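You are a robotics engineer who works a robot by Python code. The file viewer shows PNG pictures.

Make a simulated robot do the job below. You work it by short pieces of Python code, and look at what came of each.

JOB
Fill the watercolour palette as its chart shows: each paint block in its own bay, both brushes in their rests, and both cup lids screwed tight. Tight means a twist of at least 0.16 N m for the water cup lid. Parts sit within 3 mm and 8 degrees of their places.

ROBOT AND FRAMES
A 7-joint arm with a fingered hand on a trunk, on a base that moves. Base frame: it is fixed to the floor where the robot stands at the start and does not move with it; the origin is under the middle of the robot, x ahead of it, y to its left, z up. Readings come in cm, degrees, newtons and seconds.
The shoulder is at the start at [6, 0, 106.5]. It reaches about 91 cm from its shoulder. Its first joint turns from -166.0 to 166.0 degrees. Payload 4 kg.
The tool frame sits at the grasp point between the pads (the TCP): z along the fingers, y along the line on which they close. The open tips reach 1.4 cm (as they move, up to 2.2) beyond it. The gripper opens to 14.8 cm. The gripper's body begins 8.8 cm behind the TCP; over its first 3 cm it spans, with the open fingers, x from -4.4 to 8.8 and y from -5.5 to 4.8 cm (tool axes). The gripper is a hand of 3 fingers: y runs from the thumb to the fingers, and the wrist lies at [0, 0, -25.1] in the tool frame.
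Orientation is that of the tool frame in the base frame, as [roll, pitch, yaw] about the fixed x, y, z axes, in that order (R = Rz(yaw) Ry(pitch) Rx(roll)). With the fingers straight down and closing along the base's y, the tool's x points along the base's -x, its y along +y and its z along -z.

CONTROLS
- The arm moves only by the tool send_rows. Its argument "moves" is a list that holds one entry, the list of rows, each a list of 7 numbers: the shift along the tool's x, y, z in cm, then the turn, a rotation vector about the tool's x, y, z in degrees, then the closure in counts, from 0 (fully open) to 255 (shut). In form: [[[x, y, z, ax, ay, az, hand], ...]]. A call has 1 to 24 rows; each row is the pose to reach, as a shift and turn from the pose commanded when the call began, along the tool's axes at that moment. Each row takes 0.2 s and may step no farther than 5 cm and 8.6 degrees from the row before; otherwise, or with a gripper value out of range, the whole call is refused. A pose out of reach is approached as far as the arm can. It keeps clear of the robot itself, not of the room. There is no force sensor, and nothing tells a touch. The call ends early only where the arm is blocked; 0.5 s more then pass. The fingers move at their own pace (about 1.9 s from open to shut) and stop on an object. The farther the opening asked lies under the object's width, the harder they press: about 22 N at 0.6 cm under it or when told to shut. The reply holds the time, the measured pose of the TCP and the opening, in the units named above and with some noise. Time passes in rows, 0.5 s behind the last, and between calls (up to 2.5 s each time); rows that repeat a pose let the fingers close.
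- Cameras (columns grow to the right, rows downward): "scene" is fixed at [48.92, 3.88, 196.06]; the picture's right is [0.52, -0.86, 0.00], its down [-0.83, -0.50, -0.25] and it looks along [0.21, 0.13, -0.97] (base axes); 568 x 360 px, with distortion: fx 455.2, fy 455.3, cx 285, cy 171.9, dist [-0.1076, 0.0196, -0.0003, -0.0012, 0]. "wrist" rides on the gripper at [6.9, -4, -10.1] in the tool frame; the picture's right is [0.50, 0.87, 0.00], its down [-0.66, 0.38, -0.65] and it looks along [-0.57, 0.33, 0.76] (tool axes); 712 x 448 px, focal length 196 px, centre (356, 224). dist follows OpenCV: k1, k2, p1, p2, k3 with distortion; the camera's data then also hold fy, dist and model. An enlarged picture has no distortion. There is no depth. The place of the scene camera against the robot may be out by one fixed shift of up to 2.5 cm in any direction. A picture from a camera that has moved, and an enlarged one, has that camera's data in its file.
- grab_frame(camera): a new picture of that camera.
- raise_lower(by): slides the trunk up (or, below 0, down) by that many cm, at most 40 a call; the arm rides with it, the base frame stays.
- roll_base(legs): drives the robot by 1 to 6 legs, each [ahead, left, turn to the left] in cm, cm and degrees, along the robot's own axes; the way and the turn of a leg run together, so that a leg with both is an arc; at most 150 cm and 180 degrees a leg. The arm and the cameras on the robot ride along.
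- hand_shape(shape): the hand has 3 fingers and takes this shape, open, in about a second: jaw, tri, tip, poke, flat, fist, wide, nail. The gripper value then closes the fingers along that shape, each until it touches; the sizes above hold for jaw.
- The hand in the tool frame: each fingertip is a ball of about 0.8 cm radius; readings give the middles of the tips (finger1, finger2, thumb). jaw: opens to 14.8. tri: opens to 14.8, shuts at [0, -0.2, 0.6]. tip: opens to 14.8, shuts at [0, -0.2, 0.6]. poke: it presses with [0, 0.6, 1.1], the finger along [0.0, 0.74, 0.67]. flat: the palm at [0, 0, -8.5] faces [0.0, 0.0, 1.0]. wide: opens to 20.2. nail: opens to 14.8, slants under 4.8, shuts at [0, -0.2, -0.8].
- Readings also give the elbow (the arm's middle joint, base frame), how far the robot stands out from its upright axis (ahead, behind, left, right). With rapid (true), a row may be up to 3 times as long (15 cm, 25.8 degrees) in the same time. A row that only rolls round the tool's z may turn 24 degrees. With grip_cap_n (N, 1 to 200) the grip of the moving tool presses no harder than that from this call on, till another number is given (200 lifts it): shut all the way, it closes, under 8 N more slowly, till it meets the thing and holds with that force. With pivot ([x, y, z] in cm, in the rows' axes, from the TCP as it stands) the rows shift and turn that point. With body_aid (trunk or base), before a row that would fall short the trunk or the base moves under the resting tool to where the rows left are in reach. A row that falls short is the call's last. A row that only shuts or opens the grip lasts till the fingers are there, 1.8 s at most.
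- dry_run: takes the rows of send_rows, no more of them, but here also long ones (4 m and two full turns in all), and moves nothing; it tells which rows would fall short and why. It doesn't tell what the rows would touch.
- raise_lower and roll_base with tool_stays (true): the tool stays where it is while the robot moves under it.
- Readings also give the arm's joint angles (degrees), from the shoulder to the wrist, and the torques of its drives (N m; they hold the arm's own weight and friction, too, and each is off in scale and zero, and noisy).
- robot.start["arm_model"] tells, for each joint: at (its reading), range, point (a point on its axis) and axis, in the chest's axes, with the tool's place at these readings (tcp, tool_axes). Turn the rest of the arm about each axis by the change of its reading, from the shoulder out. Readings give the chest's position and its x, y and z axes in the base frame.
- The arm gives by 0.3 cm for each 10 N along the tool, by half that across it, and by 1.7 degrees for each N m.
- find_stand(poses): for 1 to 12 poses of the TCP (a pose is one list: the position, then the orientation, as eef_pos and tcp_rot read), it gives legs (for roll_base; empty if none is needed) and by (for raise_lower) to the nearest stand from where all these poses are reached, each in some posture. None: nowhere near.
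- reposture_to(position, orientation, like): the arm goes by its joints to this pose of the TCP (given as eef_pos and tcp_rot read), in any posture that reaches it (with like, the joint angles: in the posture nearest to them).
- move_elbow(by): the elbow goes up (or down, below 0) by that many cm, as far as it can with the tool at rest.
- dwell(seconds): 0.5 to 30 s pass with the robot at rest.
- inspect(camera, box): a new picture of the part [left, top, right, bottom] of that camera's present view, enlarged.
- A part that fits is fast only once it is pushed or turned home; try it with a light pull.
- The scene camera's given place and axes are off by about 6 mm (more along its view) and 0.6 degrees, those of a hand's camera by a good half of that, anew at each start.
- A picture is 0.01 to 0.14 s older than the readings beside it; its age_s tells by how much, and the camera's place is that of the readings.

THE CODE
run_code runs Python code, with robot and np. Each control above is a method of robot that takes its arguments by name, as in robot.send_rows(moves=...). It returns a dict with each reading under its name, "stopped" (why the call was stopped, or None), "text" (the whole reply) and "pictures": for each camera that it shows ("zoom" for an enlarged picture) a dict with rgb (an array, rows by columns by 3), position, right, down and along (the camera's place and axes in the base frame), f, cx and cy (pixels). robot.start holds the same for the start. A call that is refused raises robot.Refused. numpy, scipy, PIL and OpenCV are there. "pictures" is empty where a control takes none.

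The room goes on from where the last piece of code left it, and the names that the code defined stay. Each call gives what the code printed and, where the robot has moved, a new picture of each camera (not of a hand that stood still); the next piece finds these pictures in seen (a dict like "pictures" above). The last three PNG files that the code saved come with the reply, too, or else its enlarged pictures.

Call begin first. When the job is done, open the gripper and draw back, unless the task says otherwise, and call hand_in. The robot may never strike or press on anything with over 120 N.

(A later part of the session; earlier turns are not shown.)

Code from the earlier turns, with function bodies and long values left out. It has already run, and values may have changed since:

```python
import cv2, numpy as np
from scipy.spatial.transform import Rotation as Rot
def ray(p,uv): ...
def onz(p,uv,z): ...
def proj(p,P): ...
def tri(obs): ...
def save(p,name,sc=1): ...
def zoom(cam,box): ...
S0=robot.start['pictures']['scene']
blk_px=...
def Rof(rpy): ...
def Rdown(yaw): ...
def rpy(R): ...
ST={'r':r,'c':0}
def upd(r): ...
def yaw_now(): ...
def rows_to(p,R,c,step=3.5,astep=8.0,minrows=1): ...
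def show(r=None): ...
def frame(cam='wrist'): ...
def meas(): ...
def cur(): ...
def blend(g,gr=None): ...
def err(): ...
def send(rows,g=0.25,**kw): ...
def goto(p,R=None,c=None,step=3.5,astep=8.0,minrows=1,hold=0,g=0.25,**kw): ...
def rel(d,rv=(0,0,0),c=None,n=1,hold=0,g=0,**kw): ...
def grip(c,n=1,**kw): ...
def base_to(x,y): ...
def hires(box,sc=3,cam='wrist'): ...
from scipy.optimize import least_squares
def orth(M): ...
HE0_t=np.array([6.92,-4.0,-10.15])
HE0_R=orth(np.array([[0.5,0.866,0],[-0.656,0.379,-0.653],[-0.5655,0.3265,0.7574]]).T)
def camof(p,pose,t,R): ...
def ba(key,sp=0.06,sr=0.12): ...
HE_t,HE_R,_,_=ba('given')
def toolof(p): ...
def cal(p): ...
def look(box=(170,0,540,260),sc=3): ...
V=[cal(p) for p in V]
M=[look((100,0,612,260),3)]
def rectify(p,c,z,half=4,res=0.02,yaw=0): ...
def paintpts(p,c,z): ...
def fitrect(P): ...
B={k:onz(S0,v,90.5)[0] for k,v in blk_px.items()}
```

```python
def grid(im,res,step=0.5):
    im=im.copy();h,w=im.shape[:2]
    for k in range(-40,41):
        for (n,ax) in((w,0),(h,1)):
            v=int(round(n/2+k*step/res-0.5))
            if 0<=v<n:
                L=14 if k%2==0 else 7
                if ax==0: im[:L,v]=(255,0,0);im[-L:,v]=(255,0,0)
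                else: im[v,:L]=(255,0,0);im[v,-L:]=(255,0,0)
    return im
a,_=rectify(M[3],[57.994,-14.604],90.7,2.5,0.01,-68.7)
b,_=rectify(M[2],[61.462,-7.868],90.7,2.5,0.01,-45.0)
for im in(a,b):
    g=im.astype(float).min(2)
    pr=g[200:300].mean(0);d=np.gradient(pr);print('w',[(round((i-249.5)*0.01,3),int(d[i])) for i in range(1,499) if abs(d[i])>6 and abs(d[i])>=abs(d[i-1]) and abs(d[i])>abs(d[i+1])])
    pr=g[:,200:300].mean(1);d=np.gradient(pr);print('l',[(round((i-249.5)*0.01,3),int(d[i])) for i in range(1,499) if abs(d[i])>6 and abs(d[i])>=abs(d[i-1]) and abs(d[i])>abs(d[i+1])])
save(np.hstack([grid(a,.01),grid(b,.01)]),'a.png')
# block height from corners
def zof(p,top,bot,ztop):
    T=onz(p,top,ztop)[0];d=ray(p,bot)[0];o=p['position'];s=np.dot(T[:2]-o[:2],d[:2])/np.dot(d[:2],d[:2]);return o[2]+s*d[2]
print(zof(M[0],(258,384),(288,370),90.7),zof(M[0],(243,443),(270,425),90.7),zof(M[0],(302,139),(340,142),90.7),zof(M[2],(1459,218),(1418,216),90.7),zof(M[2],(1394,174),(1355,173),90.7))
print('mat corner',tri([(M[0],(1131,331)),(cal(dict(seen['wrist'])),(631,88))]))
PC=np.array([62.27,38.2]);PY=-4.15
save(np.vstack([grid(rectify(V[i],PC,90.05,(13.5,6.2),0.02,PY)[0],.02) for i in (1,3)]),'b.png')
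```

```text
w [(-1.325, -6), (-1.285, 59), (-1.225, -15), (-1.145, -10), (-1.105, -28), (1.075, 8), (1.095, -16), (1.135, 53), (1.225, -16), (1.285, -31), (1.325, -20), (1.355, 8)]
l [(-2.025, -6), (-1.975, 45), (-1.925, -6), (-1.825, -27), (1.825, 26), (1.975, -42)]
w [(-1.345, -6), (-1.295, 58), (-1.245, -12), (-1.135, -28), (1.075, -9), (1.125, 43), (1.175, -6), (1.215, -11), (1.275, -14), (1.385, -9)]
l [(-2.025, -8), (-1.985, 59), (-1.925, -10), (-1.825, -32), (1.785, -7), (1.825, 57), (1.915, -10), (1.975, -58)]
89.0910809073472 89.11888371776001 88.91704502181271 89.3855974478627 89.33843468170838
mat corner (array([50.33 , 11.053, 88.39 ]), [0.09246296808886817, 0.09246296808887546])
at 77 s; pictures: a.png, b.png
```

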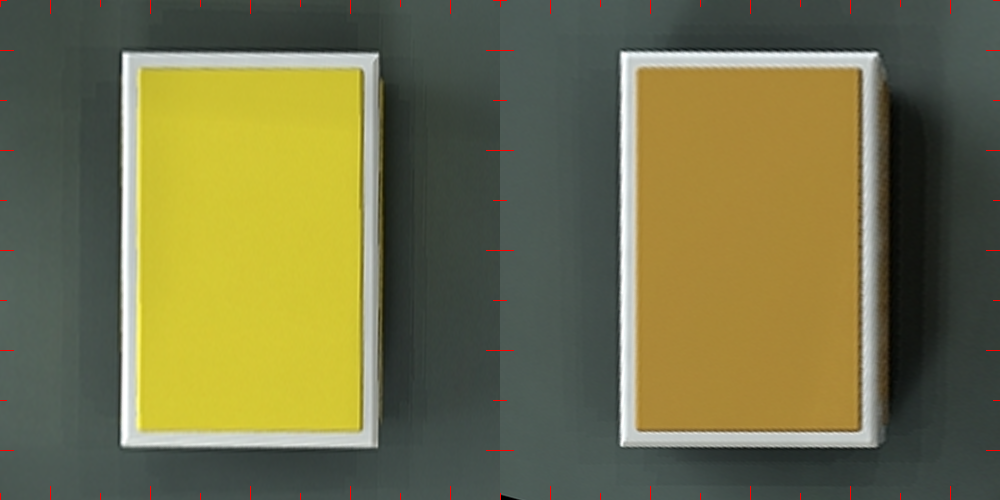

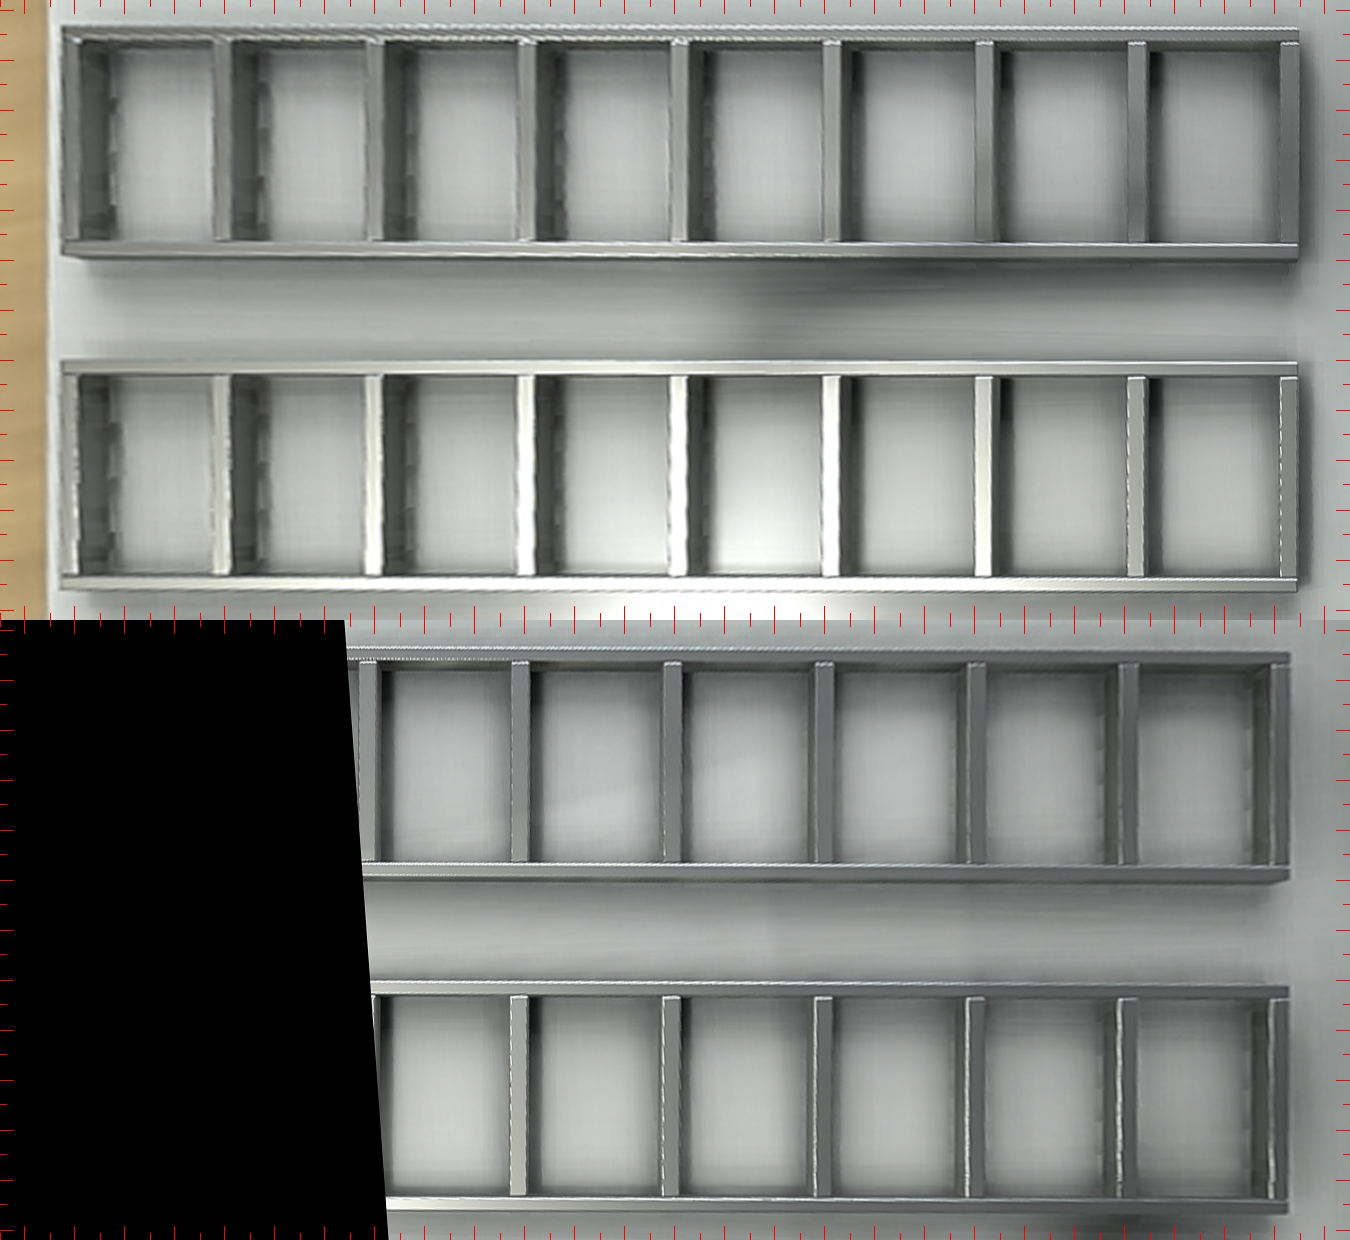

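```python
ZT=90.7
for k in B:
    res=[]
    for i,p in enumerate(M):
        try:
            uv=proj(p,[B[k][0]+0.6,B[k][1]-0.5,ZT])[0]
            if not(0<uv[0]<1536 and 0<uv[1]<780): continue
            P,col=paintpts(p,B[k][:2]+[0.6,-0.5],ZT); x,e=fitrect(P)
            if e<0.03 and abs(x[3]-3.6)<0.1 and abs(x[4]-2.22)<0.1: res.append(x[:3])
        except Exception as ex: pass
    print(k,len(res),np.mean(res,0) if res else None)
    if res: B[k]=np.mean(res,0)
    else: B[k]=np.array([B[k][0]+0.9,B[k][1]-0.6,np.nan])
def azv(az): return np.array([np.cos(np.radians(az)),np.sin(np.radians(az)),0])
az=B['ultra'][2]-90
goto(np.array([*B['ultra'][:2],96])+1.6*azv(az),az-30,c=148,hold=3);show()
p=look((200,60,512,330),3);save(p,'a.png')
```

```text
sienna 1 [67.092  8.081 80.538]
turq 2 [59.52   8.653 23.334]
crimson 2 [ 53.964   7.464 -86.486]
sap 2 [56.857  2.749 11.127]
lime 3 [63.266 -0.401 27.237]
umber 3 [69.561  0.421 22.01 ]
cerulean 2 [ 74.647   1.443 -81.416]
viridian 3 [ 72.555  -5.889 -61.418]
orange 3 [55.423 -5.06  -6.348]
ochre 4 [ 61.353  -7.756 -44.852]
lemon 3 [ 58.039 -14.565 -68.788]
ultra 4 [ 66.623 -15.417  78.625]
black 2 [ 79.34  -13.788  18.366]
red 2 [ 82.022 -18.823  80.304]
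violet 0 None
pink 0 None
white 1 [ 69.269 -30.002  74.453]
grey 1 [ 57.708 -31.765  25.046]
lidA 0 None
lidB 0 None
pos [68.05, -15.74, 95.98] rot [-179.8, 0.0, 139.0] yaw -41.3 open 6.2 tips [[2.79, 1.54, 0.41], [-2.82, 1.57, 0.41], [0.01, -4.07, 0.5]] q [-2.8, 41.2, -32.1, 76.5, 21.9, 68.5, -79.7] base [9.8, -0.13, 0.0]
at 79 s; pictures: scene, wrist, a.png
```

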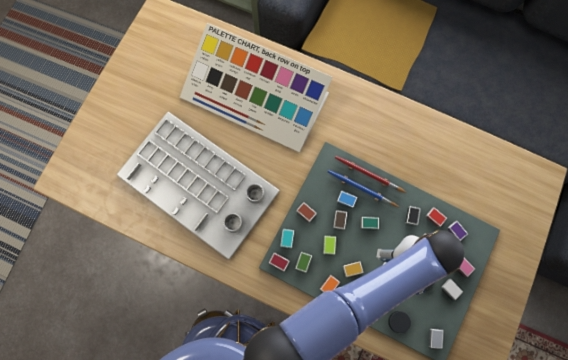

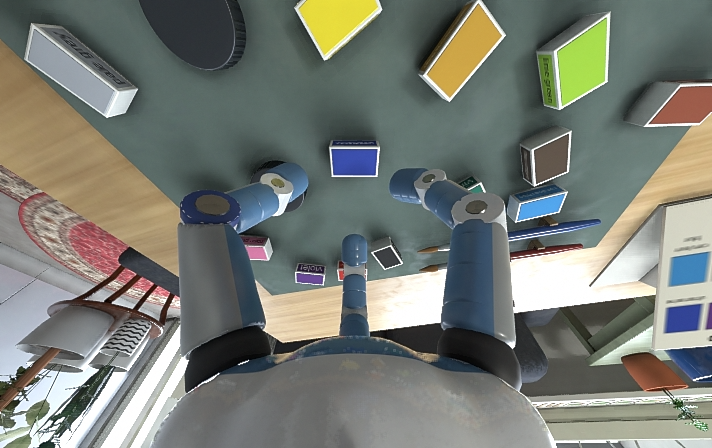

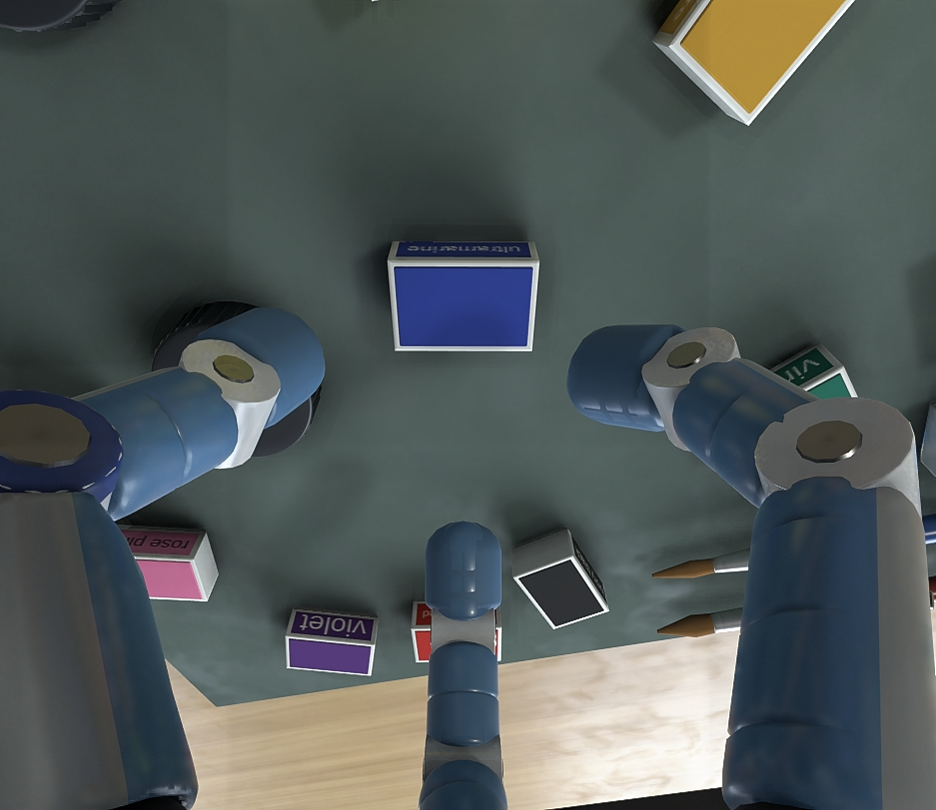

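```python
def radii(r=None):
    t=np.array((r or ST['r'])['fingertips']);return np.hypot(t[:,0],t[:,1]).round(2),t[:,2]
upd(robot.dwell(seconds=2));print(radii(),ST['r']['opening'])
for c in [148,155,162,170,162,155,148,140]:
    grip(c,2);print(c,radii(),ST['r']['opening'])
rel((0,0,3))
for sh in ['tri','tip']:
    upd(robot.hand_shape(shape=sh));print(sh)
    for c in [130,140,148,155,162,170,162,155,148,140]:
        grip(c,2);print(c,radii(),ST['r']['opening'])
p=look((200,60,512,330),3);save(p,'a.png')
```

```text
(array([3.84, 3.95, 3.92]), array([0.58, 0.61, 0.59])) 6.12
148 (array([3.84, 3.95, 3.92]), array([0.58, 0.61, 0.59])) 6.12
155 (array([3.11, 3.21, 3.27]), array([0.52, 0.52, 0.54])) 5.28
162 (array([3.65, 3.51, 3.5 ]), array([0.67, 0.61, 0.6 ])) 5.45
170 (array([3.18, 3.27, 3.23]), array([0.62, 0.49, 0.58])) 4.89
162 (array([3.46, 3.48, 3.5 ]), array([0.66, 0.57, 0.65])) 5.31
155 (array([3.75, 3.68, 3.75]), array([0.52, 0.63, 0.57])) 5.71
148 (array([3.78, 3.92, 3.9 ]), array([0.61, 0.59, 0.65])) 6.13
140 (array([4.08, 4.02, 4.09]), array([0.54, 0.6 , 0.57])) 6.53
tri
130 (array([4.43, 4.41, 4.51]), array([0.64, 0.58, 0.63])) 7.21
140 (array([4.  , 4.03, 4.1 ]), array([0.58, 0.61, 0.49])) 6.74
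148 (array([3.73, 3.83, 3.92]), array([0.66, 0.5 , 0.61])) 6.15
155 (array([3.71, 3.68, 3.69]), array([0.7 , 0.6 , 0.62])) 5.87
162 (array([3.44, 3.45, 3.46]), array([0.66, 0.6 , 0.66])) 5.34
170 (array([3.22, 3.18, 3.27]), array([0.71, 0.55, 0.61])) 4.93
162 (array([3.41, 3.44, 3.55]), array([0.52, 0.62, 0.59])) 5.55
155 (array([3.7 , 3.64, 3.75]), array([0.52, 0.64, 0.63])) 5.91
148 (array([3.92, 3.85, 3.94]), array([0.5 , 0.61, 0.63])) 6.28
140 (array([4.04, 3.94, 4.17]), array([0.48, 0.53, 0.66])) 6.65
tip
130 (array([4.44, 4.42, 4.37]), array([0.6 , 0.68, 0.6 ])) 7.2
140 (array([4.12, 4.06, 4.05]), array([0.56, 0.58, 0.65])) 6.66
148 (array([3.78, 3.75, 3.87]), array([0.6 , 0.65, 0.66])) 5.99
155 (array([3.62, 3.7 , 3.75]), array([0.6 , 0.63, 0.66])) 5.72
162 (array([3.46, 3.49, 3.5 ]), array([0.53, 0.71, 0.64])) 5.41
170 (array([3.12, 3.15, 3.16]), array([0.62, 0.56, 0.66])) 4.79
162 (array([3.48, 3.5 , 3.45]), array([0.6 , 0.52, 0.62])) 5.27
155 (array([3.71, 3.65, 3.71]), array([0.56, 0.61, 0.6 ])) 5.73
148 (array([3.94, 3.91, 3.86]), array([0.56, 0.66, 0.63])) 6.12
140 (array([4.09, 4.13, 4.08]), array([0.62, 0.57, 0.69])) 6.55
at 108 s; pictures: scene, wrist, a.png
```

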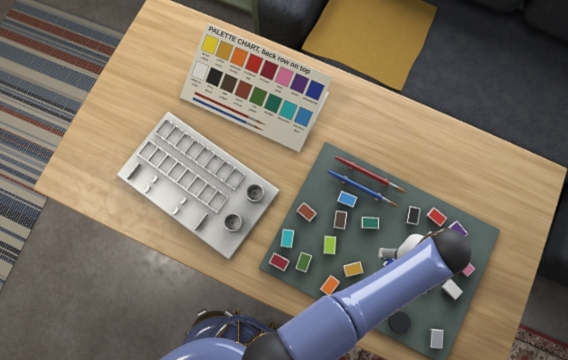

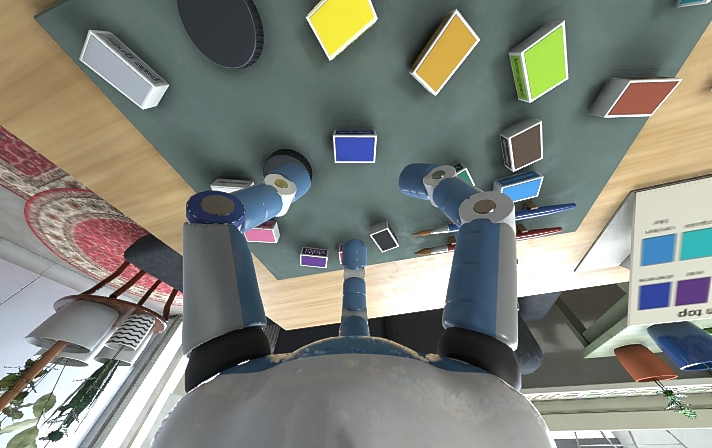

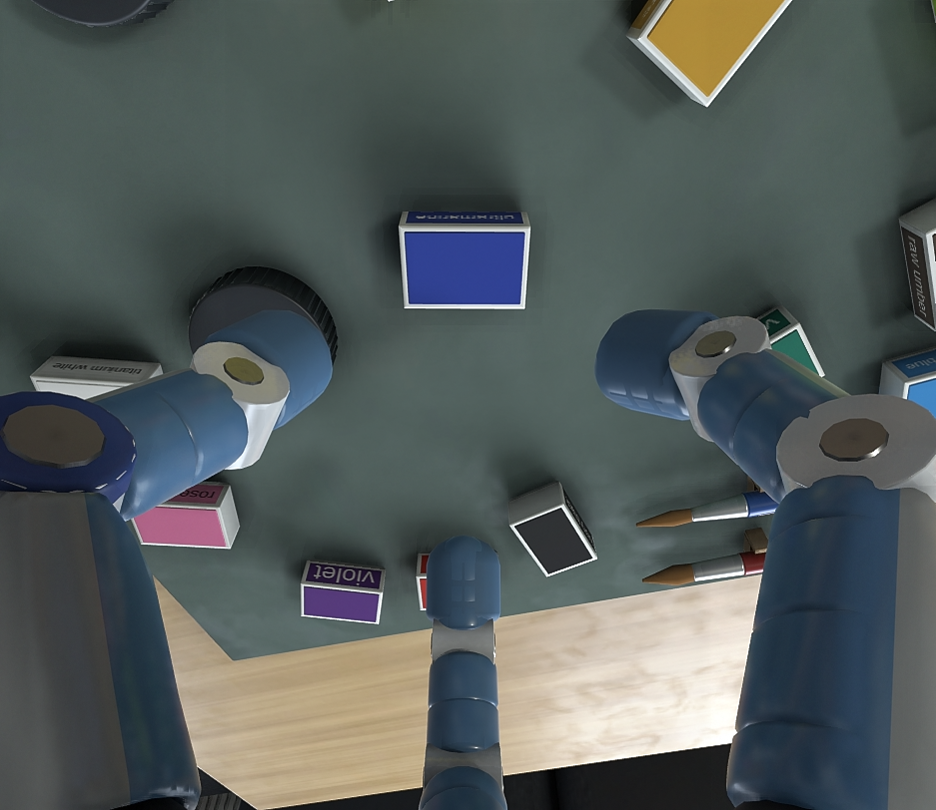

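```python
def findblk(p,c,z=None):
    z=ZT if z is None else z
    P,col=paintpts(p,c,z); x,e=fitrect(P); return x,e
x,e=findblk(p,B['ultra']);print(x,e)
az=x[2]-90
T=np.array([*x[:2],0])+1.65*azv(az)
goto(T+[0,0,94],az-30,c=146,hold=3)
p=look((256,100,456,260),4);x,e=findblk(p,B['ultra']);print(x,e,err())
T=np.array([*x[:2],0])+1.65*azv(az)
goto(T+[0,0,90.9],az-30,step=1.0);show()
p=look((256,120,456,280),4);save(p,'a.png');print(findblk(p,B['ultra']))
```

```text
[ 66.794 -15.481  78.659   3.599   2.232] 0.006254839824622423
[ 66.623 -15.417  89.99    7.179   7.18 ] 0.013436078969620234 (array([-0.091, -0.146, -0.015]), array([-0.128,  0.112,  0.29 ]))
pos [68.23, -15.65, 90.93] rot [-179.8, 0.0, 139.0] yaw -41.3 open 6.32 tips [[3.39, 1.92, 0.5], [-3.45, 1.96, 0.6], [0.02, -3.9, 0.66]] q [-2.5, 44.9, -31.0, 79.5, 24.0, 62.3, -81.1] base [9.8, -0.13, 0.0]
(array([ 66.623, -15.416,  89.966,   7.178,   7.175]), np.float64(0.034210545895371154))
at 111 s; pictures: scene, wrist, a.png
```

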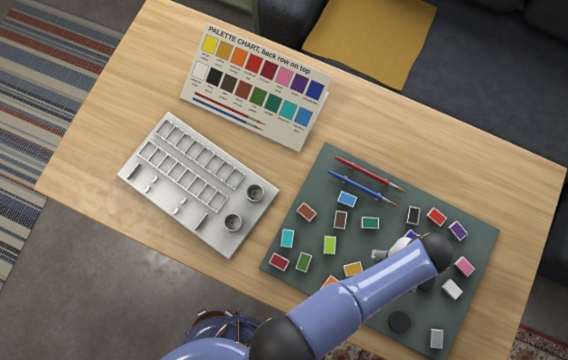

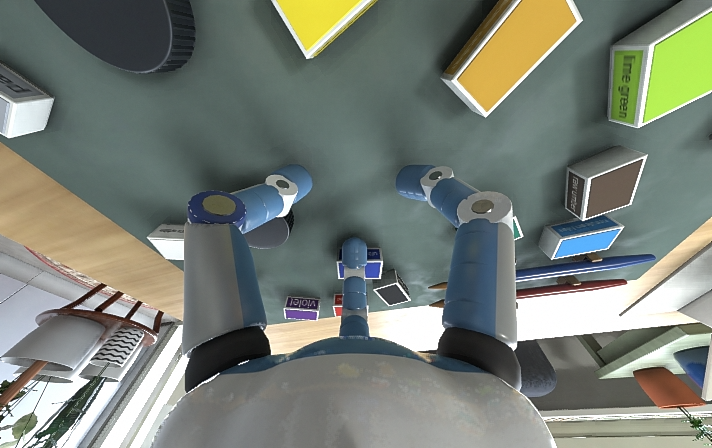

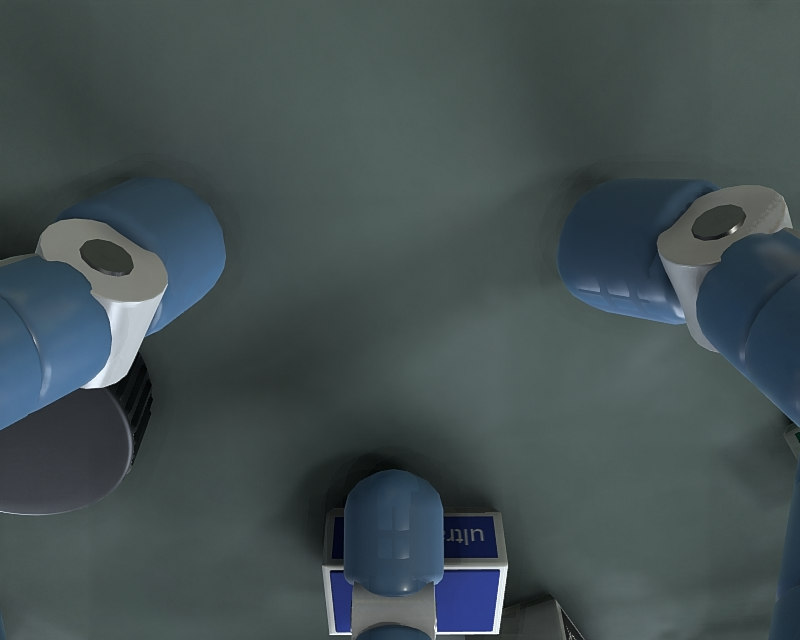

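```python
print(onz(p,(415,600),ZT))
rel((0,0,8),n=5)
p=look((100,0,612,330),2.5);save(p,'a.png')
c=onz(cal(frame()),(358,212),ZT)[0];print(c)
for k in B:
    try:
        x,e=findblk(p,B[k]); 
        if e<0.03 and abs(x[3]-3.6)<0.15: print(k,x[:3]-B[k])
    except Exception as ex: pass
```

```text
[[ 74.573 -16.514  90.7  ]]
[ 74.207 -16.535  90.7  ]
lime [ 0.204 -0.217  0.044]
umber [ 0.171 -0.219  0.021]
ochre [ 0.165 -0.152  0.193]
black [ 0.177 -0.192 -0.066]
violet [-0.395  0.356    nan]
at 112 s; pictures: scene, wrist, a.png
```

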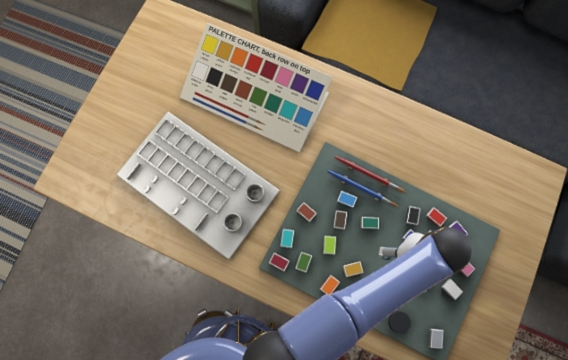

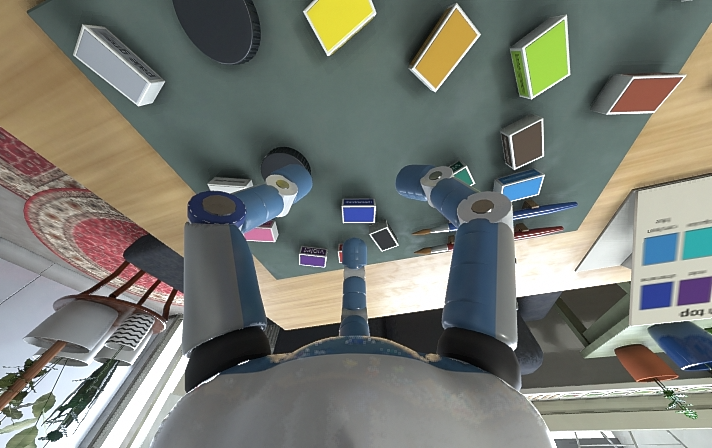

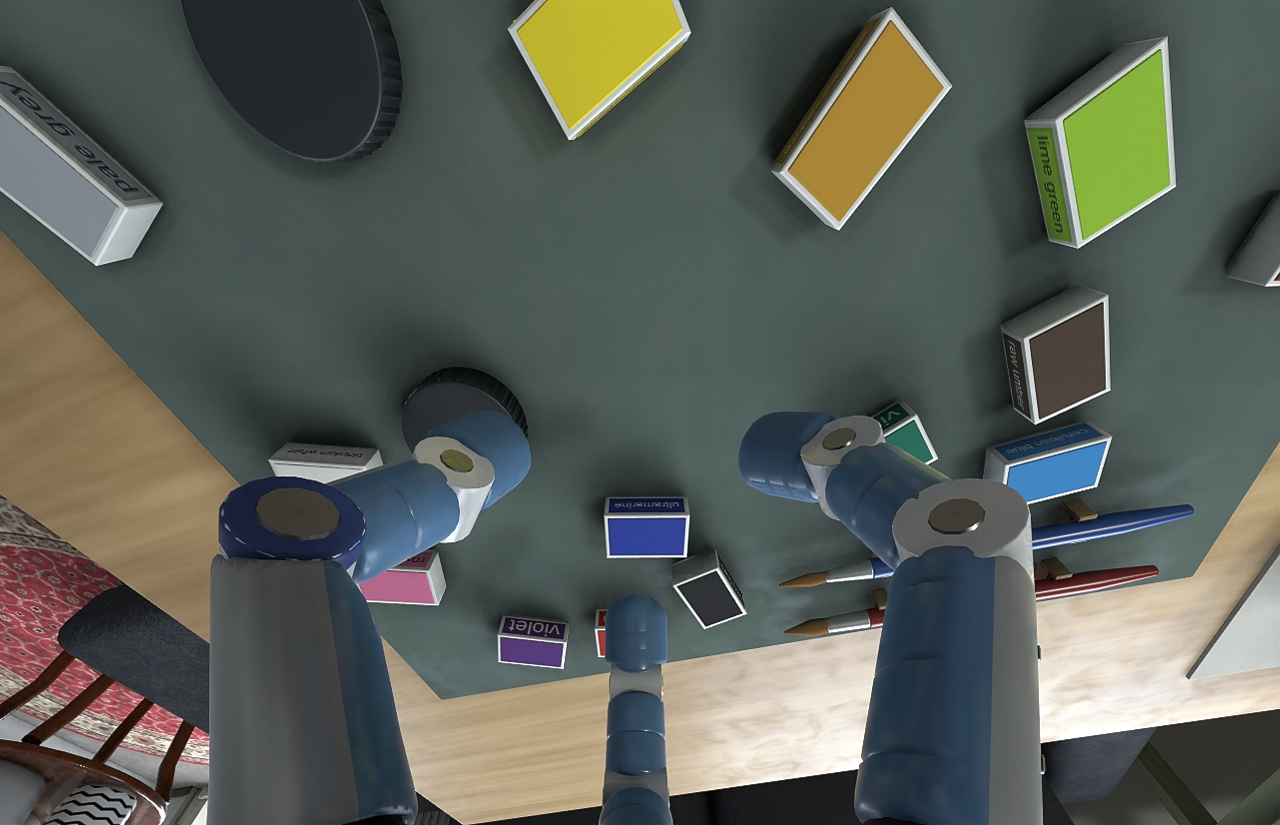

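```python
x,e=findblk(p,[74.5,-16.5]);print(x,e);B['ultra']=x[:3]
x,e=findblk(p,B['violet']);B['violet']=x[:3];print(x,e)
ST['yaw']=yaw_now()
def gy(pos,yaw,c=None,**kw):
    # go to pos with an unwrapped yaw
    y0=ST['yaw']+((yaw_now()-ST['yaw']+180)%360-180); p0=cur()[0]; pos=np.array(pos,float)
    n=max(1,int(np.ceil(abs(yaw-y0)/150)))
    for i in range(n):
        r=goto(p0+(pos-p0)*(i+1)/n,y0+(yaw-y0)*(i+1)/n,c=c,**kw); ST['yaw']=y0+(yaw-y0)*(i+1)/n
    return r
def okblk(x,e): return e<0.03 and abs(x[3]-3.6)<0.12 and abs(x[4]-2.22)<0.12
UOFF=1.65
def approach(k,yaw):
    az=yaw+30
    gy(np.array([*B[k][:2],97.5])+UOFF*azv(az),yaw,c=146)
    for z in (94,None):
        p=look((267,100,445,250),4); x,e=findblk(p,B[k])
        if not okblk(x,e): save(p,'a.png'); raise RuntimeError('block not where expected %s %s'%(x,e))
        B[k]=x[:3]; az=az+((x[2]-90-az+90)%180-90)
        # target relative to the pose at which the picture was taken
        T=np.array([*x[:2],0])+UOFF*azv(az)
        if z: gy(T+[0,0,z],az-30,hold=2)
    T[:2]+=0.5*(cur()[0]-p['raw'][0])[:2]
    gy(T+[0,0,92.6],az-30,g=0);gy(T+[0,0,ZG],az-30,step=0.9,g=0)
    p=look((267,125,445,237),4); x,e=findblk(p,B[k])
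    print(k,'in hand frame',inhand(p,x),e)
    if not okblk(x,e): save(p,'a.png'); raise RuntimeError('block not where expected')
    return p
def inhand(p,x,z=None):
    t,R=p['raw']; q=R.T@(np.array([x[0],x[1],ZT if z is None else z])-t)
    ya=np.degrees(np.arctan2(-R[0,1],R[1,1]))
    return np.array([q@[0.866,-0.5,0],q@[0.5,0.866,0],q[2],(x[2]-90-(ya+30)+90)%180-90])
ZG=90.9
p=approach('ultra',-221.4);show();save(p,'a.png')
```

```text
[ 74.648 -16.536  79.2     3.579   2.217] 0.006372174396852092
[ 81.855 -24.811  68.856   3.575   2.224] 0.011207672060858044
ultra in hand frame [ 1.864 -0.128  0.174  0.347] 0.006035122928367512
pos [73.11, -16.25, 90.94] rot [179.9, 0.1, -41.2] yaw 139.2 open 6.32 tips [[3.39, 1.92, 0.5], [-3.45, 1.96, 0.6], [0.02, -3.9, 0.66]] q [-10.5, 63.5, -59.8, 62.4, 52.0, 79.1, 90.4] base [9.8, -0.13, 0.0]
at 120 s; pictures: scene, wrist, a.png
```

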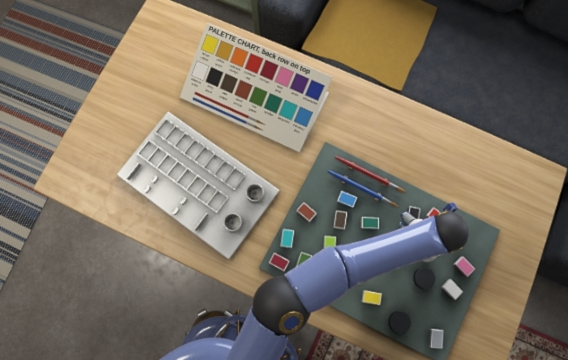

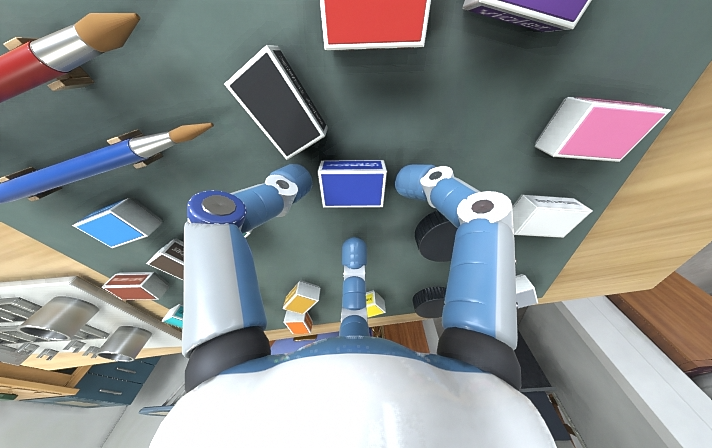

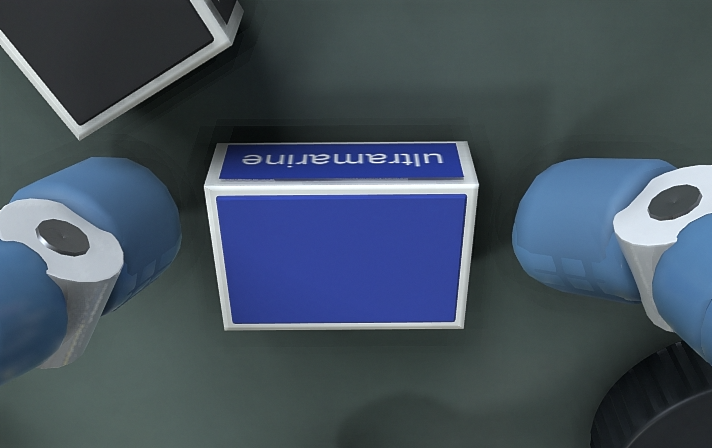

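```python
az=yaw_now()+30
rel(-0.15*azv(az))
grip(166,2,grip_cap_n=10);print(radii(),ST['r']['opening'])
p1=look((267,125,445,237),4);x,e=findblk(p1,B['ultra']);print(inhand(p1,x),x,e)
grip(180,4);print(radii(),ST['r']['opening'])
p2=look((267,125,445,237),4);x,e=findblk(p2,B['ultra']);print(inhand(p2,x),x,e)
rel((0,0,1.5),n=3,hold=2);print(radii(),ST['r']['opening'])
p3=look((267,125,445,237),4);x,e=findblk(p3,B['ultra'],ZT+1.5);print(inhand(p3,x,ZT+1.5),x,e)
save(np.vstack([p2['rgb'],p3['rgb']]),'a.png')
```

```text
(array([3.4 , 3.34, 3.38]), array([0.63, 0.56, 0.62])) 5.09
[ 1.647 -0.05   0.204  0.071] [ 74.847 -16.472  78.878   3.577   2.221] 0.006083316724371031
(array([3.  , 2.68, 3.01]), array([0.58, 0.47, 0.62])) 4.23
[ 1.518 -0.025  0.242 -0.376] [ 74.709 -16.481  78.426   3.597   2.221] 0.011701739719785807
(array([3.1 , 2.67, 3.01]), array([0.62, 0.56, 0.62])) 4.25
[  1.455   0.127   0.102 -81.977] [ 74.724 -16.58   -3.04    6.48    5.876] 1.0330057776286996
at 125 s; pictures: scene, wrist, a.png
```

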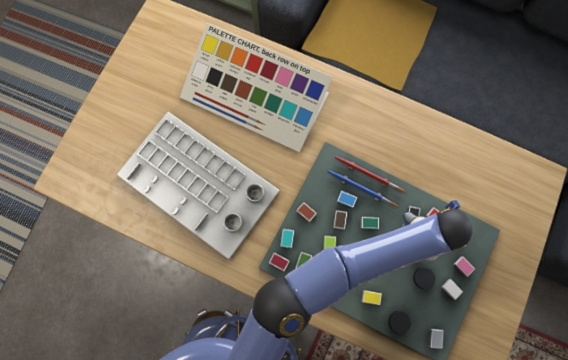

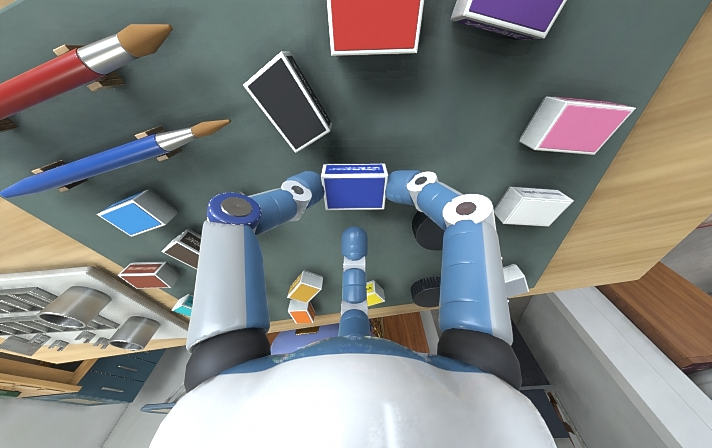

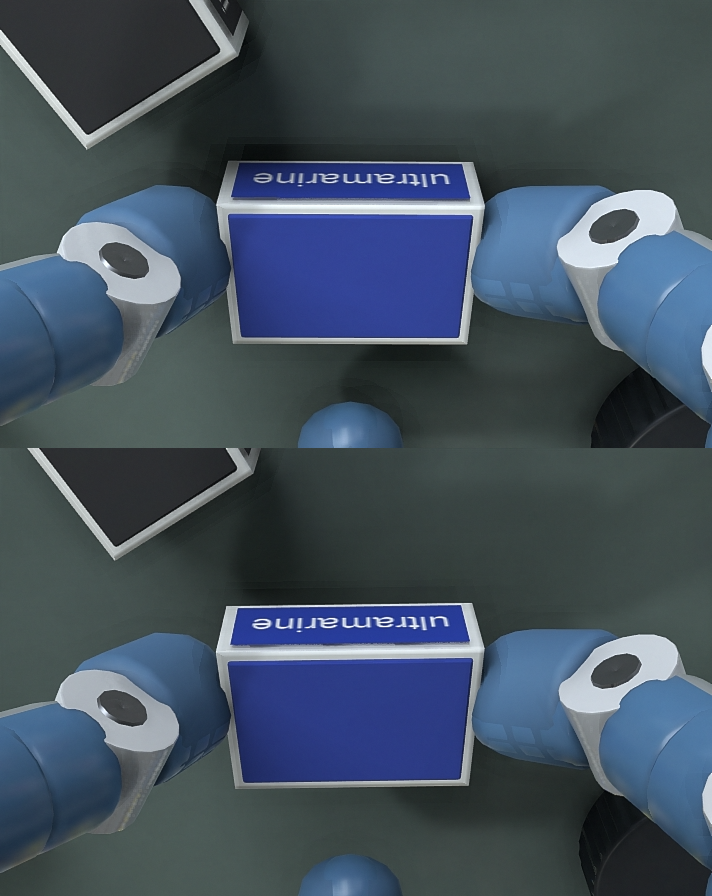

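```python
from scipy.ndimage import map_coordinates, gaussian_filter1d
def samp(p,P,img=None):
    img=p['rgb'] if img is None else img
    uv=proj(p,P.reshape(-1,3)).astype(np.float32).reshape(-1,P.shape[-2],2)
    h,w=img.shape[:2]
    ok=((uv[...,0]>1)&(uv[...,0]<w-2)&(uv[...,1]>1)&(uv[...,1]<h-2)).reshape(P.shape[:-1])
    out=cv2.remap(img.astype(np.float32),uv[...,0],uv[...,1],cv2.INTER_LINEAR)
    return out.reshape(P.shape[:-1]+img.shape[2:]),ok
def plane_res(p,rays,c,R,L,N):
    # rays (n,3) seen; L local points on edges, N local normals in the plane; -> offsets in cm
    o=p['position'];n=R[:,2];Pw=c+L@R.T
    s=((Pw-o)@n)/(rays@n);X=o+rays*s[:,None]
    return np.sum((X-Pw)*(N@R.T),1)
PA,PB=1.80,1.11
def fitpaint(p,c,R,free=(0,1,2,3,4,5),dims=None,rng=(0.45,0.2,0.12)):
    c=np.array(c,float);R=np.array(R);pa,pb=dims or (PA,PB)
    L=[];N=[]
    for s in(-1,1):
        for t in np.linspace(-0.85,0.85,14): L.append([t*pa,s*pb,0]);N.append([0,s,0])
        for t in np.linspace(-0.8,0.8,10): L.append([s*pa,t*pb,0]);N.append([s,0,0])
    L=np.array(L);N=np.array(N,float)
    for rg in rng:
        ts=np.arange(-rg-0.1,rg+0.15,0.005)
        P=c+(L[:,None]+N[:,None]*ts[None,:,None])@R.T
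        I,ok=samp(p,P);col=np.median(I[:,:15],1)
        D=gaussian_filter1d(np.linalg.norm(I-col[:,None],axis=2),1.5,axis=1)
        rays=[];idx=[]
        for i in range(len(L)):
            if not ok[i].all(): continue
            j=np.argmax(D[i]>40)
            if j<15: continue
            top=D[i,j:j+22].max();k=np.argmax(D[i]>0.5*top)
            tt=ts[k-1]+0.005*(0.5*top-D[i,k-1])/(D[i,k]-D[i,k-1]+1e-9)
            X=c+R@(L[i]+N[i]*tt);d=X-p['position'];rays.append(d/np.linalg.norm(d));idx.append(i)
        rays=np.array(rays)
        def up(x):
            v=np.zeros(6);v[list(free)]=x
            return c+R@v[:3],R@Rot.from_rotvec(v[3:],degrees=True).as_matrix()
        def f(x):
            cc,RR=up(x);return np.concatenate([plane_res(p,rays,cc,RR,L[idx],N[idx]),x*1e-4])
        s=least_squares(f,np.zeros(len(free)),loss='cauchy',f_scale=0.03 if rg>0.3 else 0.01)
        c,R=up(s.x)
    r=s.fun[:len(idx)]
    return c,R,float(np.median(abs(r))),int((abs(r)<0.02).sum())
def Rz(a): return Rot.from_euler('z',a,degrees=True).as_matrix()
UW=np.array([[0.866,-0.5,0],[0.5,0.866,0],[0,0,1.]])
def held(p,guess=(1.52,-0.03,0.22),**kw):
    t,Rt=p['raw'];u,w=Rt@UW[0],Rt@UW[1];up=-Rt[:,2]
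    R=np.stack([w,np.cross(up,w),up],1)
    c=t+Rt@(UW.T@np.array(guess))
    c2,R2,e,n=fitpaint(p,c,R,**kw)
    return dict(c=c2,R=R2,e=e,n=n,uwz=UW@(Rt.T@(c2-t)),ang=Rot.from_matrix(R.T@R2).as_rotvec(degrees=True))
for q in (p,p1,p2,p3):
    h=held(q,(1.7,-0.03,0.22));print(h['c'],h['uwz'],h['ang'],round(h['e'],4),h['n'],rpy(h['R'])[:2])
for k,i in [('lemon',3),('lemon',2),('ochre',2),('ochre',0),('orange',0),('orange',3),('sap',1),('umber',1),('lime',1)]:
    c,R,e,n=fitpaint(M[i],[*B[k][:2],ZT],Rz(B[k][2]));print(k,c,np.round(rpy(R),1),round(e,4),n)
```

```text
[ 74.839 -16.572  90.666] [ 1.85  -0.13   0.209] [-1.194 -0.067  0.352] 0.0015 48 [np.float64(-1.4187149355679884), np.float64(-0.016796582887599325)]
[ 74.838 -16.47   90.675] [ 1.638 -0.049  0.229] [-1.178 -0.168  0.074] 0.0017 48 [np.float64(-1.3897256326844323), np.float64(-0.14314398633803493)]
[ 74.693 -16.491  90.668] [ 1.505 -0.012  0.274] [-1.327  0.119 -0.507] 0.0014 48 [np.float64(-1.5210151321571617), np.float64(0.1350655056534448)]
[ 74.828 -16.472  91.974] [1.537 0.001 0.328] [0.305 0.719 0.323] 0.002 48 [np.float64(0.11573459202101305), np.float64(0.7045266129880396)]
lemon [ 57.993 -14.601  90.895] [ -6.5  -0.3 -68.8] 0.0022 48
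lemon [ 58.144 -14.635  90.827] [  1.7  -1.4 -68.7] 0.0013 48
ochre [61.435 -7.886 90.989] [  2.7   1.5 -44.9] 0.0016 47
ochre [61.297 -7.705 90.836] [ -0.2  -1.3 -45.1] 0.0015 44
orange [55.411 -5.037 91.025] [-1.8  1.7 -6.6] 0.0015 48
orange [55.42  -5.24  90.923] [ 1.4 -0.3 -6.4] 0.0012 48
sap [56.952  2.859 91.057] [-0.5 -1.  11.2] 0.0013 48
umber [69.465  0.577 90.958] [-1.   0.5 21.8] 0.0017 48
lime [63.241 -0.246 90.932] [-1.9 -1.3 27.5] 0.0011 48
at 125 s; pictures: none, as the robot has not moved
```

```python
for pb in (1.11,1.12,1.125,1.13):
    print(pb,[np.round(rpy(held(q,(1.7,-0.03,0.22),dims=(1.8,pb))['R'])[0],2) for q in (p,p1,p2)])
PAL=dict(ra=3.35,Li=2.03,Lo=2.28,pitch=3.05,ht=0.175)
def paledges(m,step=0.5):
    L=[];N=[];T=[]
    for s in(-1,1):
        for k in range(9):
            b=(k-4)*m['pitch']
            for e in(-1,1):
                for t in np.linspace(-1.5,1.5,5): L.append([s*m['ra']+t,b+e*m['ht'],0]);N.append([0,e,0]);T.append(0)
        for k in range(8):
            b=(k-3.5)*m['pitch']
            for t in(-0.85,0,0.85):
                for e in(-1,1):
                    L.append([s*m['ra']+e*m['Li'],b+t,0]);N.append([-e,0,0]);T.append(1)
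                    L.append([s*m['ra']+e*m['Lo'],b+t,0]);N.append([e,0,0]);T.append(2)
    return np.array(L),np.array(N,float),np.array(T)
def profiles(p,c,R,L,N,ts):
    Tn=np.cross(N,[0,0,1.]);g=p['rgb'].astype(np.float32).mean(2);acc=0;OK=True
    for a in np.linspace(-0.25,0.25,9):
        P=c+((L+a*Tn)[:,None]+N[:,None]*ts[None,:,None])@R.T
        I,ok=samp(p,P,g);acc=acc+I/9;OK=OK&ok.all(1)
    return acc,OK
PC3=np.array([62.27,38.2,90.05])
L,N,T=paledges(PAL);ts=np.arange(-0.4,0.4,0.01)
import matplotlib;matplotlib.use('Agg');import matplotlib.pyplot as plt
fig,ax=plt.subplots(3,3,figsize=(14,8))
for a,i in zip(ax,(1,3,4)):
    I,ok=profiles(V[i],PC3,Rz(PY),L,N,ts)
    for t in range(3):
        sel=ok&(T==t)&((N[:,0]+N[:,1])>0)
        a[t].imshow(I[sel],aspect='auto',cmap='gray',extent=(-0.4,0.4,0,1))
plt.tight_layout();plt.savefig('a.png',dpi=80)
```

```text
1.11 [np.float64(-1.42), np.float64(-1.39), np.float64(-1.52)]
1.12 [np.float64(-0.58), np.float64(-0.56), np.float64(-0.69)]
1.125 [np.float64(-0.17), np.float64(-0.16), np.float64(-0.28)]
1.13 [np.float64(0.23), np.float64(0.23), np.float64(0.11)]
Traceback (most recent call last):
  File "code25", line 27, in <module>
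    import matplotlib;matplotlib.use('Agg');import matplotlib.pyplot as plt
    ^^^^^^^^^^^^^^^^^
ModuleNotFoundError: No module named 'matplotlib'
at 125 s; pictures: none, as the robot has not moved
```

```python
PB=1.127
def fitpal(p,c,R,m=None,keep=None,coarse=0.3,pri=(1,1,0.08,0.12,0.12,1.0),verbose=False):
    m=m or PAL;L,N,T=paledges(m);c0=np.array(c,float);R0=np.array(R);c=c0.copy();R=R0.copy()
    if keep is not None:
        k=keep(c+L@R.T,L);L,N,T=L[k],N[k],T[k]
    ts=np.arange(-0.5,0.5001,0.01)
    def grads():
        I,ok=profiles(p,c,R,L,N,ts);G=abs(gaussian_filter1d(np.log(I+20),1.3,axis=1,order=1));G[~ok]=0
        return G,ok
    if coarse:
        G,ok=grads();Gn=gaussian_filter1d(G/(G.max(1,keepdims=True)+0.01),2.5,axis=1)
        sh=np.zeros(3)
        for ax in(0,1):
            S=Gn[N[:,ax]>0].sum(0)+Gn[N[:,ax]<0].sum(0)[::-1];S[abs(ts)>coarse]=0;sh[ax]=ts[np.argmax(S)]
        c=c+R@sh
    for w in(0.1,0.06,0.05):
        G,ok=grads();win=abs(ts)<=w+1e-6;Gw=np.where(win,G,0);j=np.argmax(Gw,1);ii=np.arange(len(L))
        a,b,cc=G[ii,j-1],G[ii,j],G[ii,j+1]
        good=ok&(b>0.008)&(b>=a)&(b>=cc)
        tt=ts[j]+0.01*0.5*(a-cc)/np.minimum(a-2*b+cc,-1e-9)
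        X=c+(L+N*tt[:,None])@R.T;rays=X-p['position'];rays/=np.linalg.norm(rays,axis=1,keepdims=True)
        def up(x): return c0+R0@x[:3],R0@Rot.from_rotvec(x[3:],degrees=True).as_matrix()
        def f(x):
            cc_,RR=up(x);r=plane_res(p,rays[good],cc_,RR,L[good],N[good])/0.025
            return np.concatenate([np.sign(r)*np.sqrt(np.log1p(r*r))*0.4,x/np.array(pri)])
        x0=np.concatenate([R0.T@(c-c0),Rot.from_matrix(R0.T@R).as_rotvec(degrees=True)])
        s=least_squares(f,x0);c,R=up(s.x)
    r=plane_res(p,rays[good],c,R,L[good],N[good])
    if verbose: print('  n',good.sum(),'/',ok.sum(),'med res by type',[round(float(np.median(r[T[good]==t])),3) if (T[good]==t).any() else None for t in range(3)],'mad',round(float(np.median(abs(r))),3),'x',s.x)
    return c,R,dict(L=L[good],N=N[good],T=T[good],r=r,x=s.x)
def fingermask_open(p):
    def keep(Pw,L):
        uv=(proj(p,Pw)-[p['cx'],p['cy']])/p['f']*196.4+[356,224]
        return ~((uv[:,1]>122)&((abs(uv[:,0]-212)<42)|(abs(uv[:,0]-492)<42)))
    return keep
FP=[]
for q in V:
    c,R,d=fitpal(q,PC3,Rz(PY),keep=fingermask_open(q),verbose=True);FP.append((c,R,d));print(c,np.round(rpy(R),2))
    k=d['T']>0;print('   row spread',np.median((d['r']*d['N'][:,0]*np.sign(d['L'][:,0]))[k]).round(3),'pitch',np.polyfit(d['L'][~k,1],(d['r']*d['N'][:,1])[~k],1).round(4))
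def drawpal(p,c,R,im=None):
    im=p['rgb'].copy() if im is None else im
    L,N,T=paledges(PAL)
    for uv in proj(p,c+L@R.T): 
        if abs(uv).max()<5000: cv2.circle(im,(int(uv[0]*8),int(uv[1]*8)),8,(255,0,0),-1,cv2.LINE_AA,3)
    return im
save(drawpal(V[1],*FP[1][:2])[60:460,250:700],'a.png',2)
```

```text
n 366 / 372 med res by type [0.013, -0.018, -0.0] mad 0.014 x [ 0.002 -0.077  0.116 -0.024  0.046 -0.063]
[62.266 38.123 90.166] [-0.02  0.05 -4.21]
   row spread -0.003 pitch [0.    0.002]
  n 370 / 372 med res by type [-0.002, 0.008, 0.008] mad 0.013 x [ 0.023 -0.067 -0.041  0.009  0.025 -0.07 ]
[62.288 38.131 90.009] [ 0.01  0.03 -4.22]
   row spread -0.01 pitch [0.001 0.   ]
  n 331 / 337 med res by type [0.012, -0.016, 0.002] mad 0.018 x [-0.068  0.009  0.025 -0.025  0.013 -0.097]
[62.202 38.214 90.075] [-0.02  0.01 -4.25]
   row spread -0.006 pitch [0.    0.001]
  n 256 / 263 med res by type [0.013, -0.011, 0.013] mad 0.017 x [ 0.     0.063 -0.058 -0.001  0.001 -0.336]
[62.275 38.263 89.992] [-0.    0.   -4.49]
   row spread -0.009 pitch [-0.001 -0.005]
  n 293 / 296 med res by type [-0.008, -0.011, 0.008] mad 0.016 x [ 0.093  0.12   0.027 -0.038  0.013 -0.261]
[62.371 38.313 90.077] [-0.04  0.01 -4.41]
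   row spread -0.007 pitch [ 0.    -0.002]
  n 337 / 339 med res by type [-0.003, 0.0, 0.017] mad 0.009 x [ 0.051  0.076 -0.02  -0.013 -0.019 -0.079]
[62.327 38.272 90.03 ] [-0.01 -0.02 -4.23]
   row spread -0.004 pitch [0. 0.]
at 125 s; pictures: a.png
```

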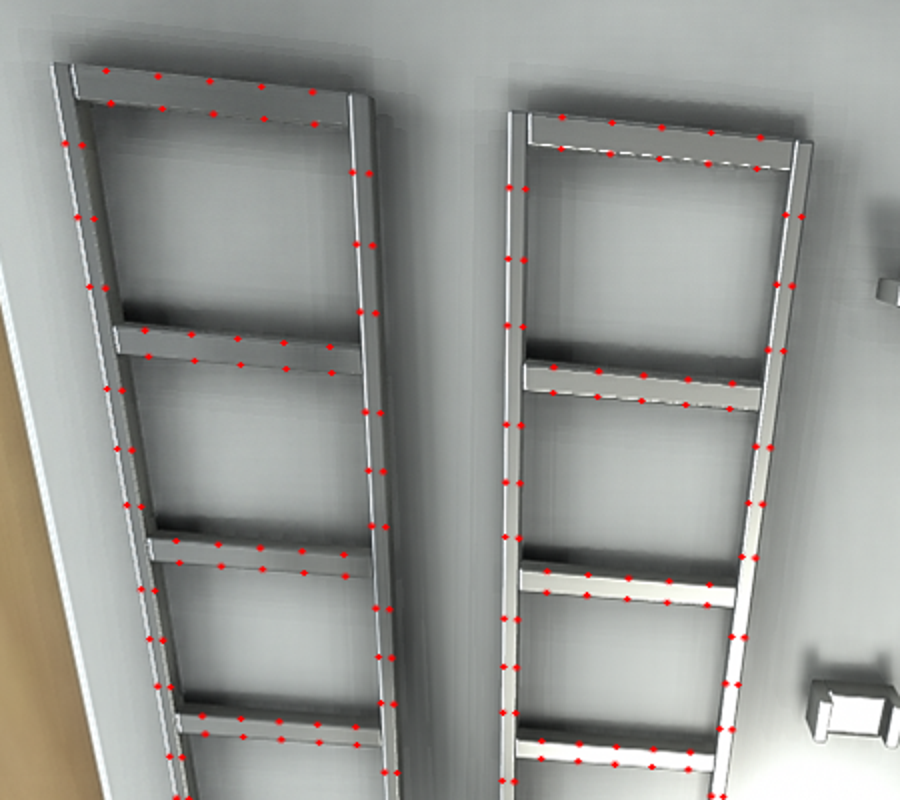

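```python
PAL['Li']=2.04;PAL['ht']=0.18;PAL['ra']=3.345;PAL['Lo']=2.285
PC3=np.mean([f[0] for f in FP],0);PY=-4.28;print(PC3)
def topal(p,c,R):
    q=dict(p);q['position']=R.T@(p['position']-c)
    for k in('right','down','along'): q[k]=R.T@p[k]
    return q
VL=[topal(q,f[0],f[1]) for q,f in zip(V,FP)]
pts=dict(stopRfar={0:(434,344),2:(273,431),4:(654,610),5:(823,424),3:(428,551)},stopRnear={0:(515,155),2:(158,290),4:(589,676),5:(841,525),3:(318,545)},
 stopLfar={0:(935,712),1:(609,696),2:(910,58),4:(121,292),5:(378,621)},stopLnear={0:(1038,618),1:(695,700),5:(432,683)},
 RBfar={0:(627,477),1:(657,421),2:(429,331),3:(412,390)},RBnear={0:(654,432),1:(697,422),2:(403,286),3:(373,388)},
 LBfar={0:(834,630),1:(626,610),2:(695,176),3:(383,47)},
 cupF={0:(157,247),3:(468,682),4:(798,662),5:(1037,288)},cupB={2:(318,707),3:(639,690)},
 Pnr={3:(351,687),4:(727,734),5:(1086,415)},Pnl={1:(688,719),4:(21,366),5:(394,688)},Pfl={0:(750,938),1:(354,703),5:(78,335)})
for k,o in pts.items():
    X,e=tri([(VL[i],uv) for i,uv in o.items()]);print(k,X,np.round(e,2))
h=held(p1,(1.7,-0.03,0.22))
im,_=rectify(p1,h['c'],h['c'][2]-0.04,2.5,0.01,rpy(h['R'])[2]);g=im.astype(float).min(2)
for pr in (g[200:300].mean(0),g[:,200:300].mean(1)):
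    d=np.gradient(pr);print([(round((i-249.5)*0.01,3),int(d[i])) for i in range(1,499) if abs(d[i])>6 and abs(d[i])>=abs(d[i-1]) and abs(d[i])>abs(d[i+1])])
zt=h['c'][2]-0.05
print('bottom',zt,zof(p1,(214,199),(225,158),zt))
save(p1,'a.png',2)
```

```text
[62.288 38.219 90.058]
stopRfar [ -7.1   -10.705   1.236] [0.02 0.07 0.1  0.09 0.13]
stopRnear [-11.76  -10.717   1.204] [0.03 0.02 0.02 0.04 0.07]
stopLfar [-7.161  9.933  1.216] [0.07 0.08 0.05 0.03 0.09]
stopLnear [-11.726   9.91    1.262] [0.09 0.05 0.05]
RBfar [-7.217 -4.202  0.621] [0.02 0.09 0.05 0.03]
RBnear [-8.681 -4.243  0.623] [0.05 0.01 0.05 0.01]
LBfar [-7.261  4.609  0.799] [0.09 0.03 0.04 0.03]
cupF [ -5.277 -17.2     2.376] [0.01 0.04 0.05 0.03]
cupB [  3.237 -17.1     2.458] [0.03 0.03]
Pnr [-12.312 -20.818  -0.658] [0.06 0.05 0.07]
Pnl [-12.486  13.372  -0.818] [0.01 0.03 0.02]
Pfl [ 7.399 13.454 -0.936] [0.06 0.07 0.11]
[(-1.915, 56), (-1.885, -57), (-1.735, 39), (-1.705, -14), (-1.675, 16), (-1.645, -14), (-1.615, 28), (-1.595, -49), (-1.365, 29), (-1.325, 19), (-1.285, 10), (-1.255, 26), (-1.195, -10), (-1.135, 6), (-1.105, -58), (-1.035, -6), (1.155, 72), (1.185, -15), (1.235, -13), (1.285, -39)]
[(-1.955, 57), (-1.905, 8), (-1.835, 9), (-1.805, -72), (-1.775, 11), (1.805, 60), (1.835, -7), (1.885, 6), (1.925, 7), (1.955, -69)]
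bottom 90.62403853546395 89.25607387145442
at 125 s; pictures: a.png
```

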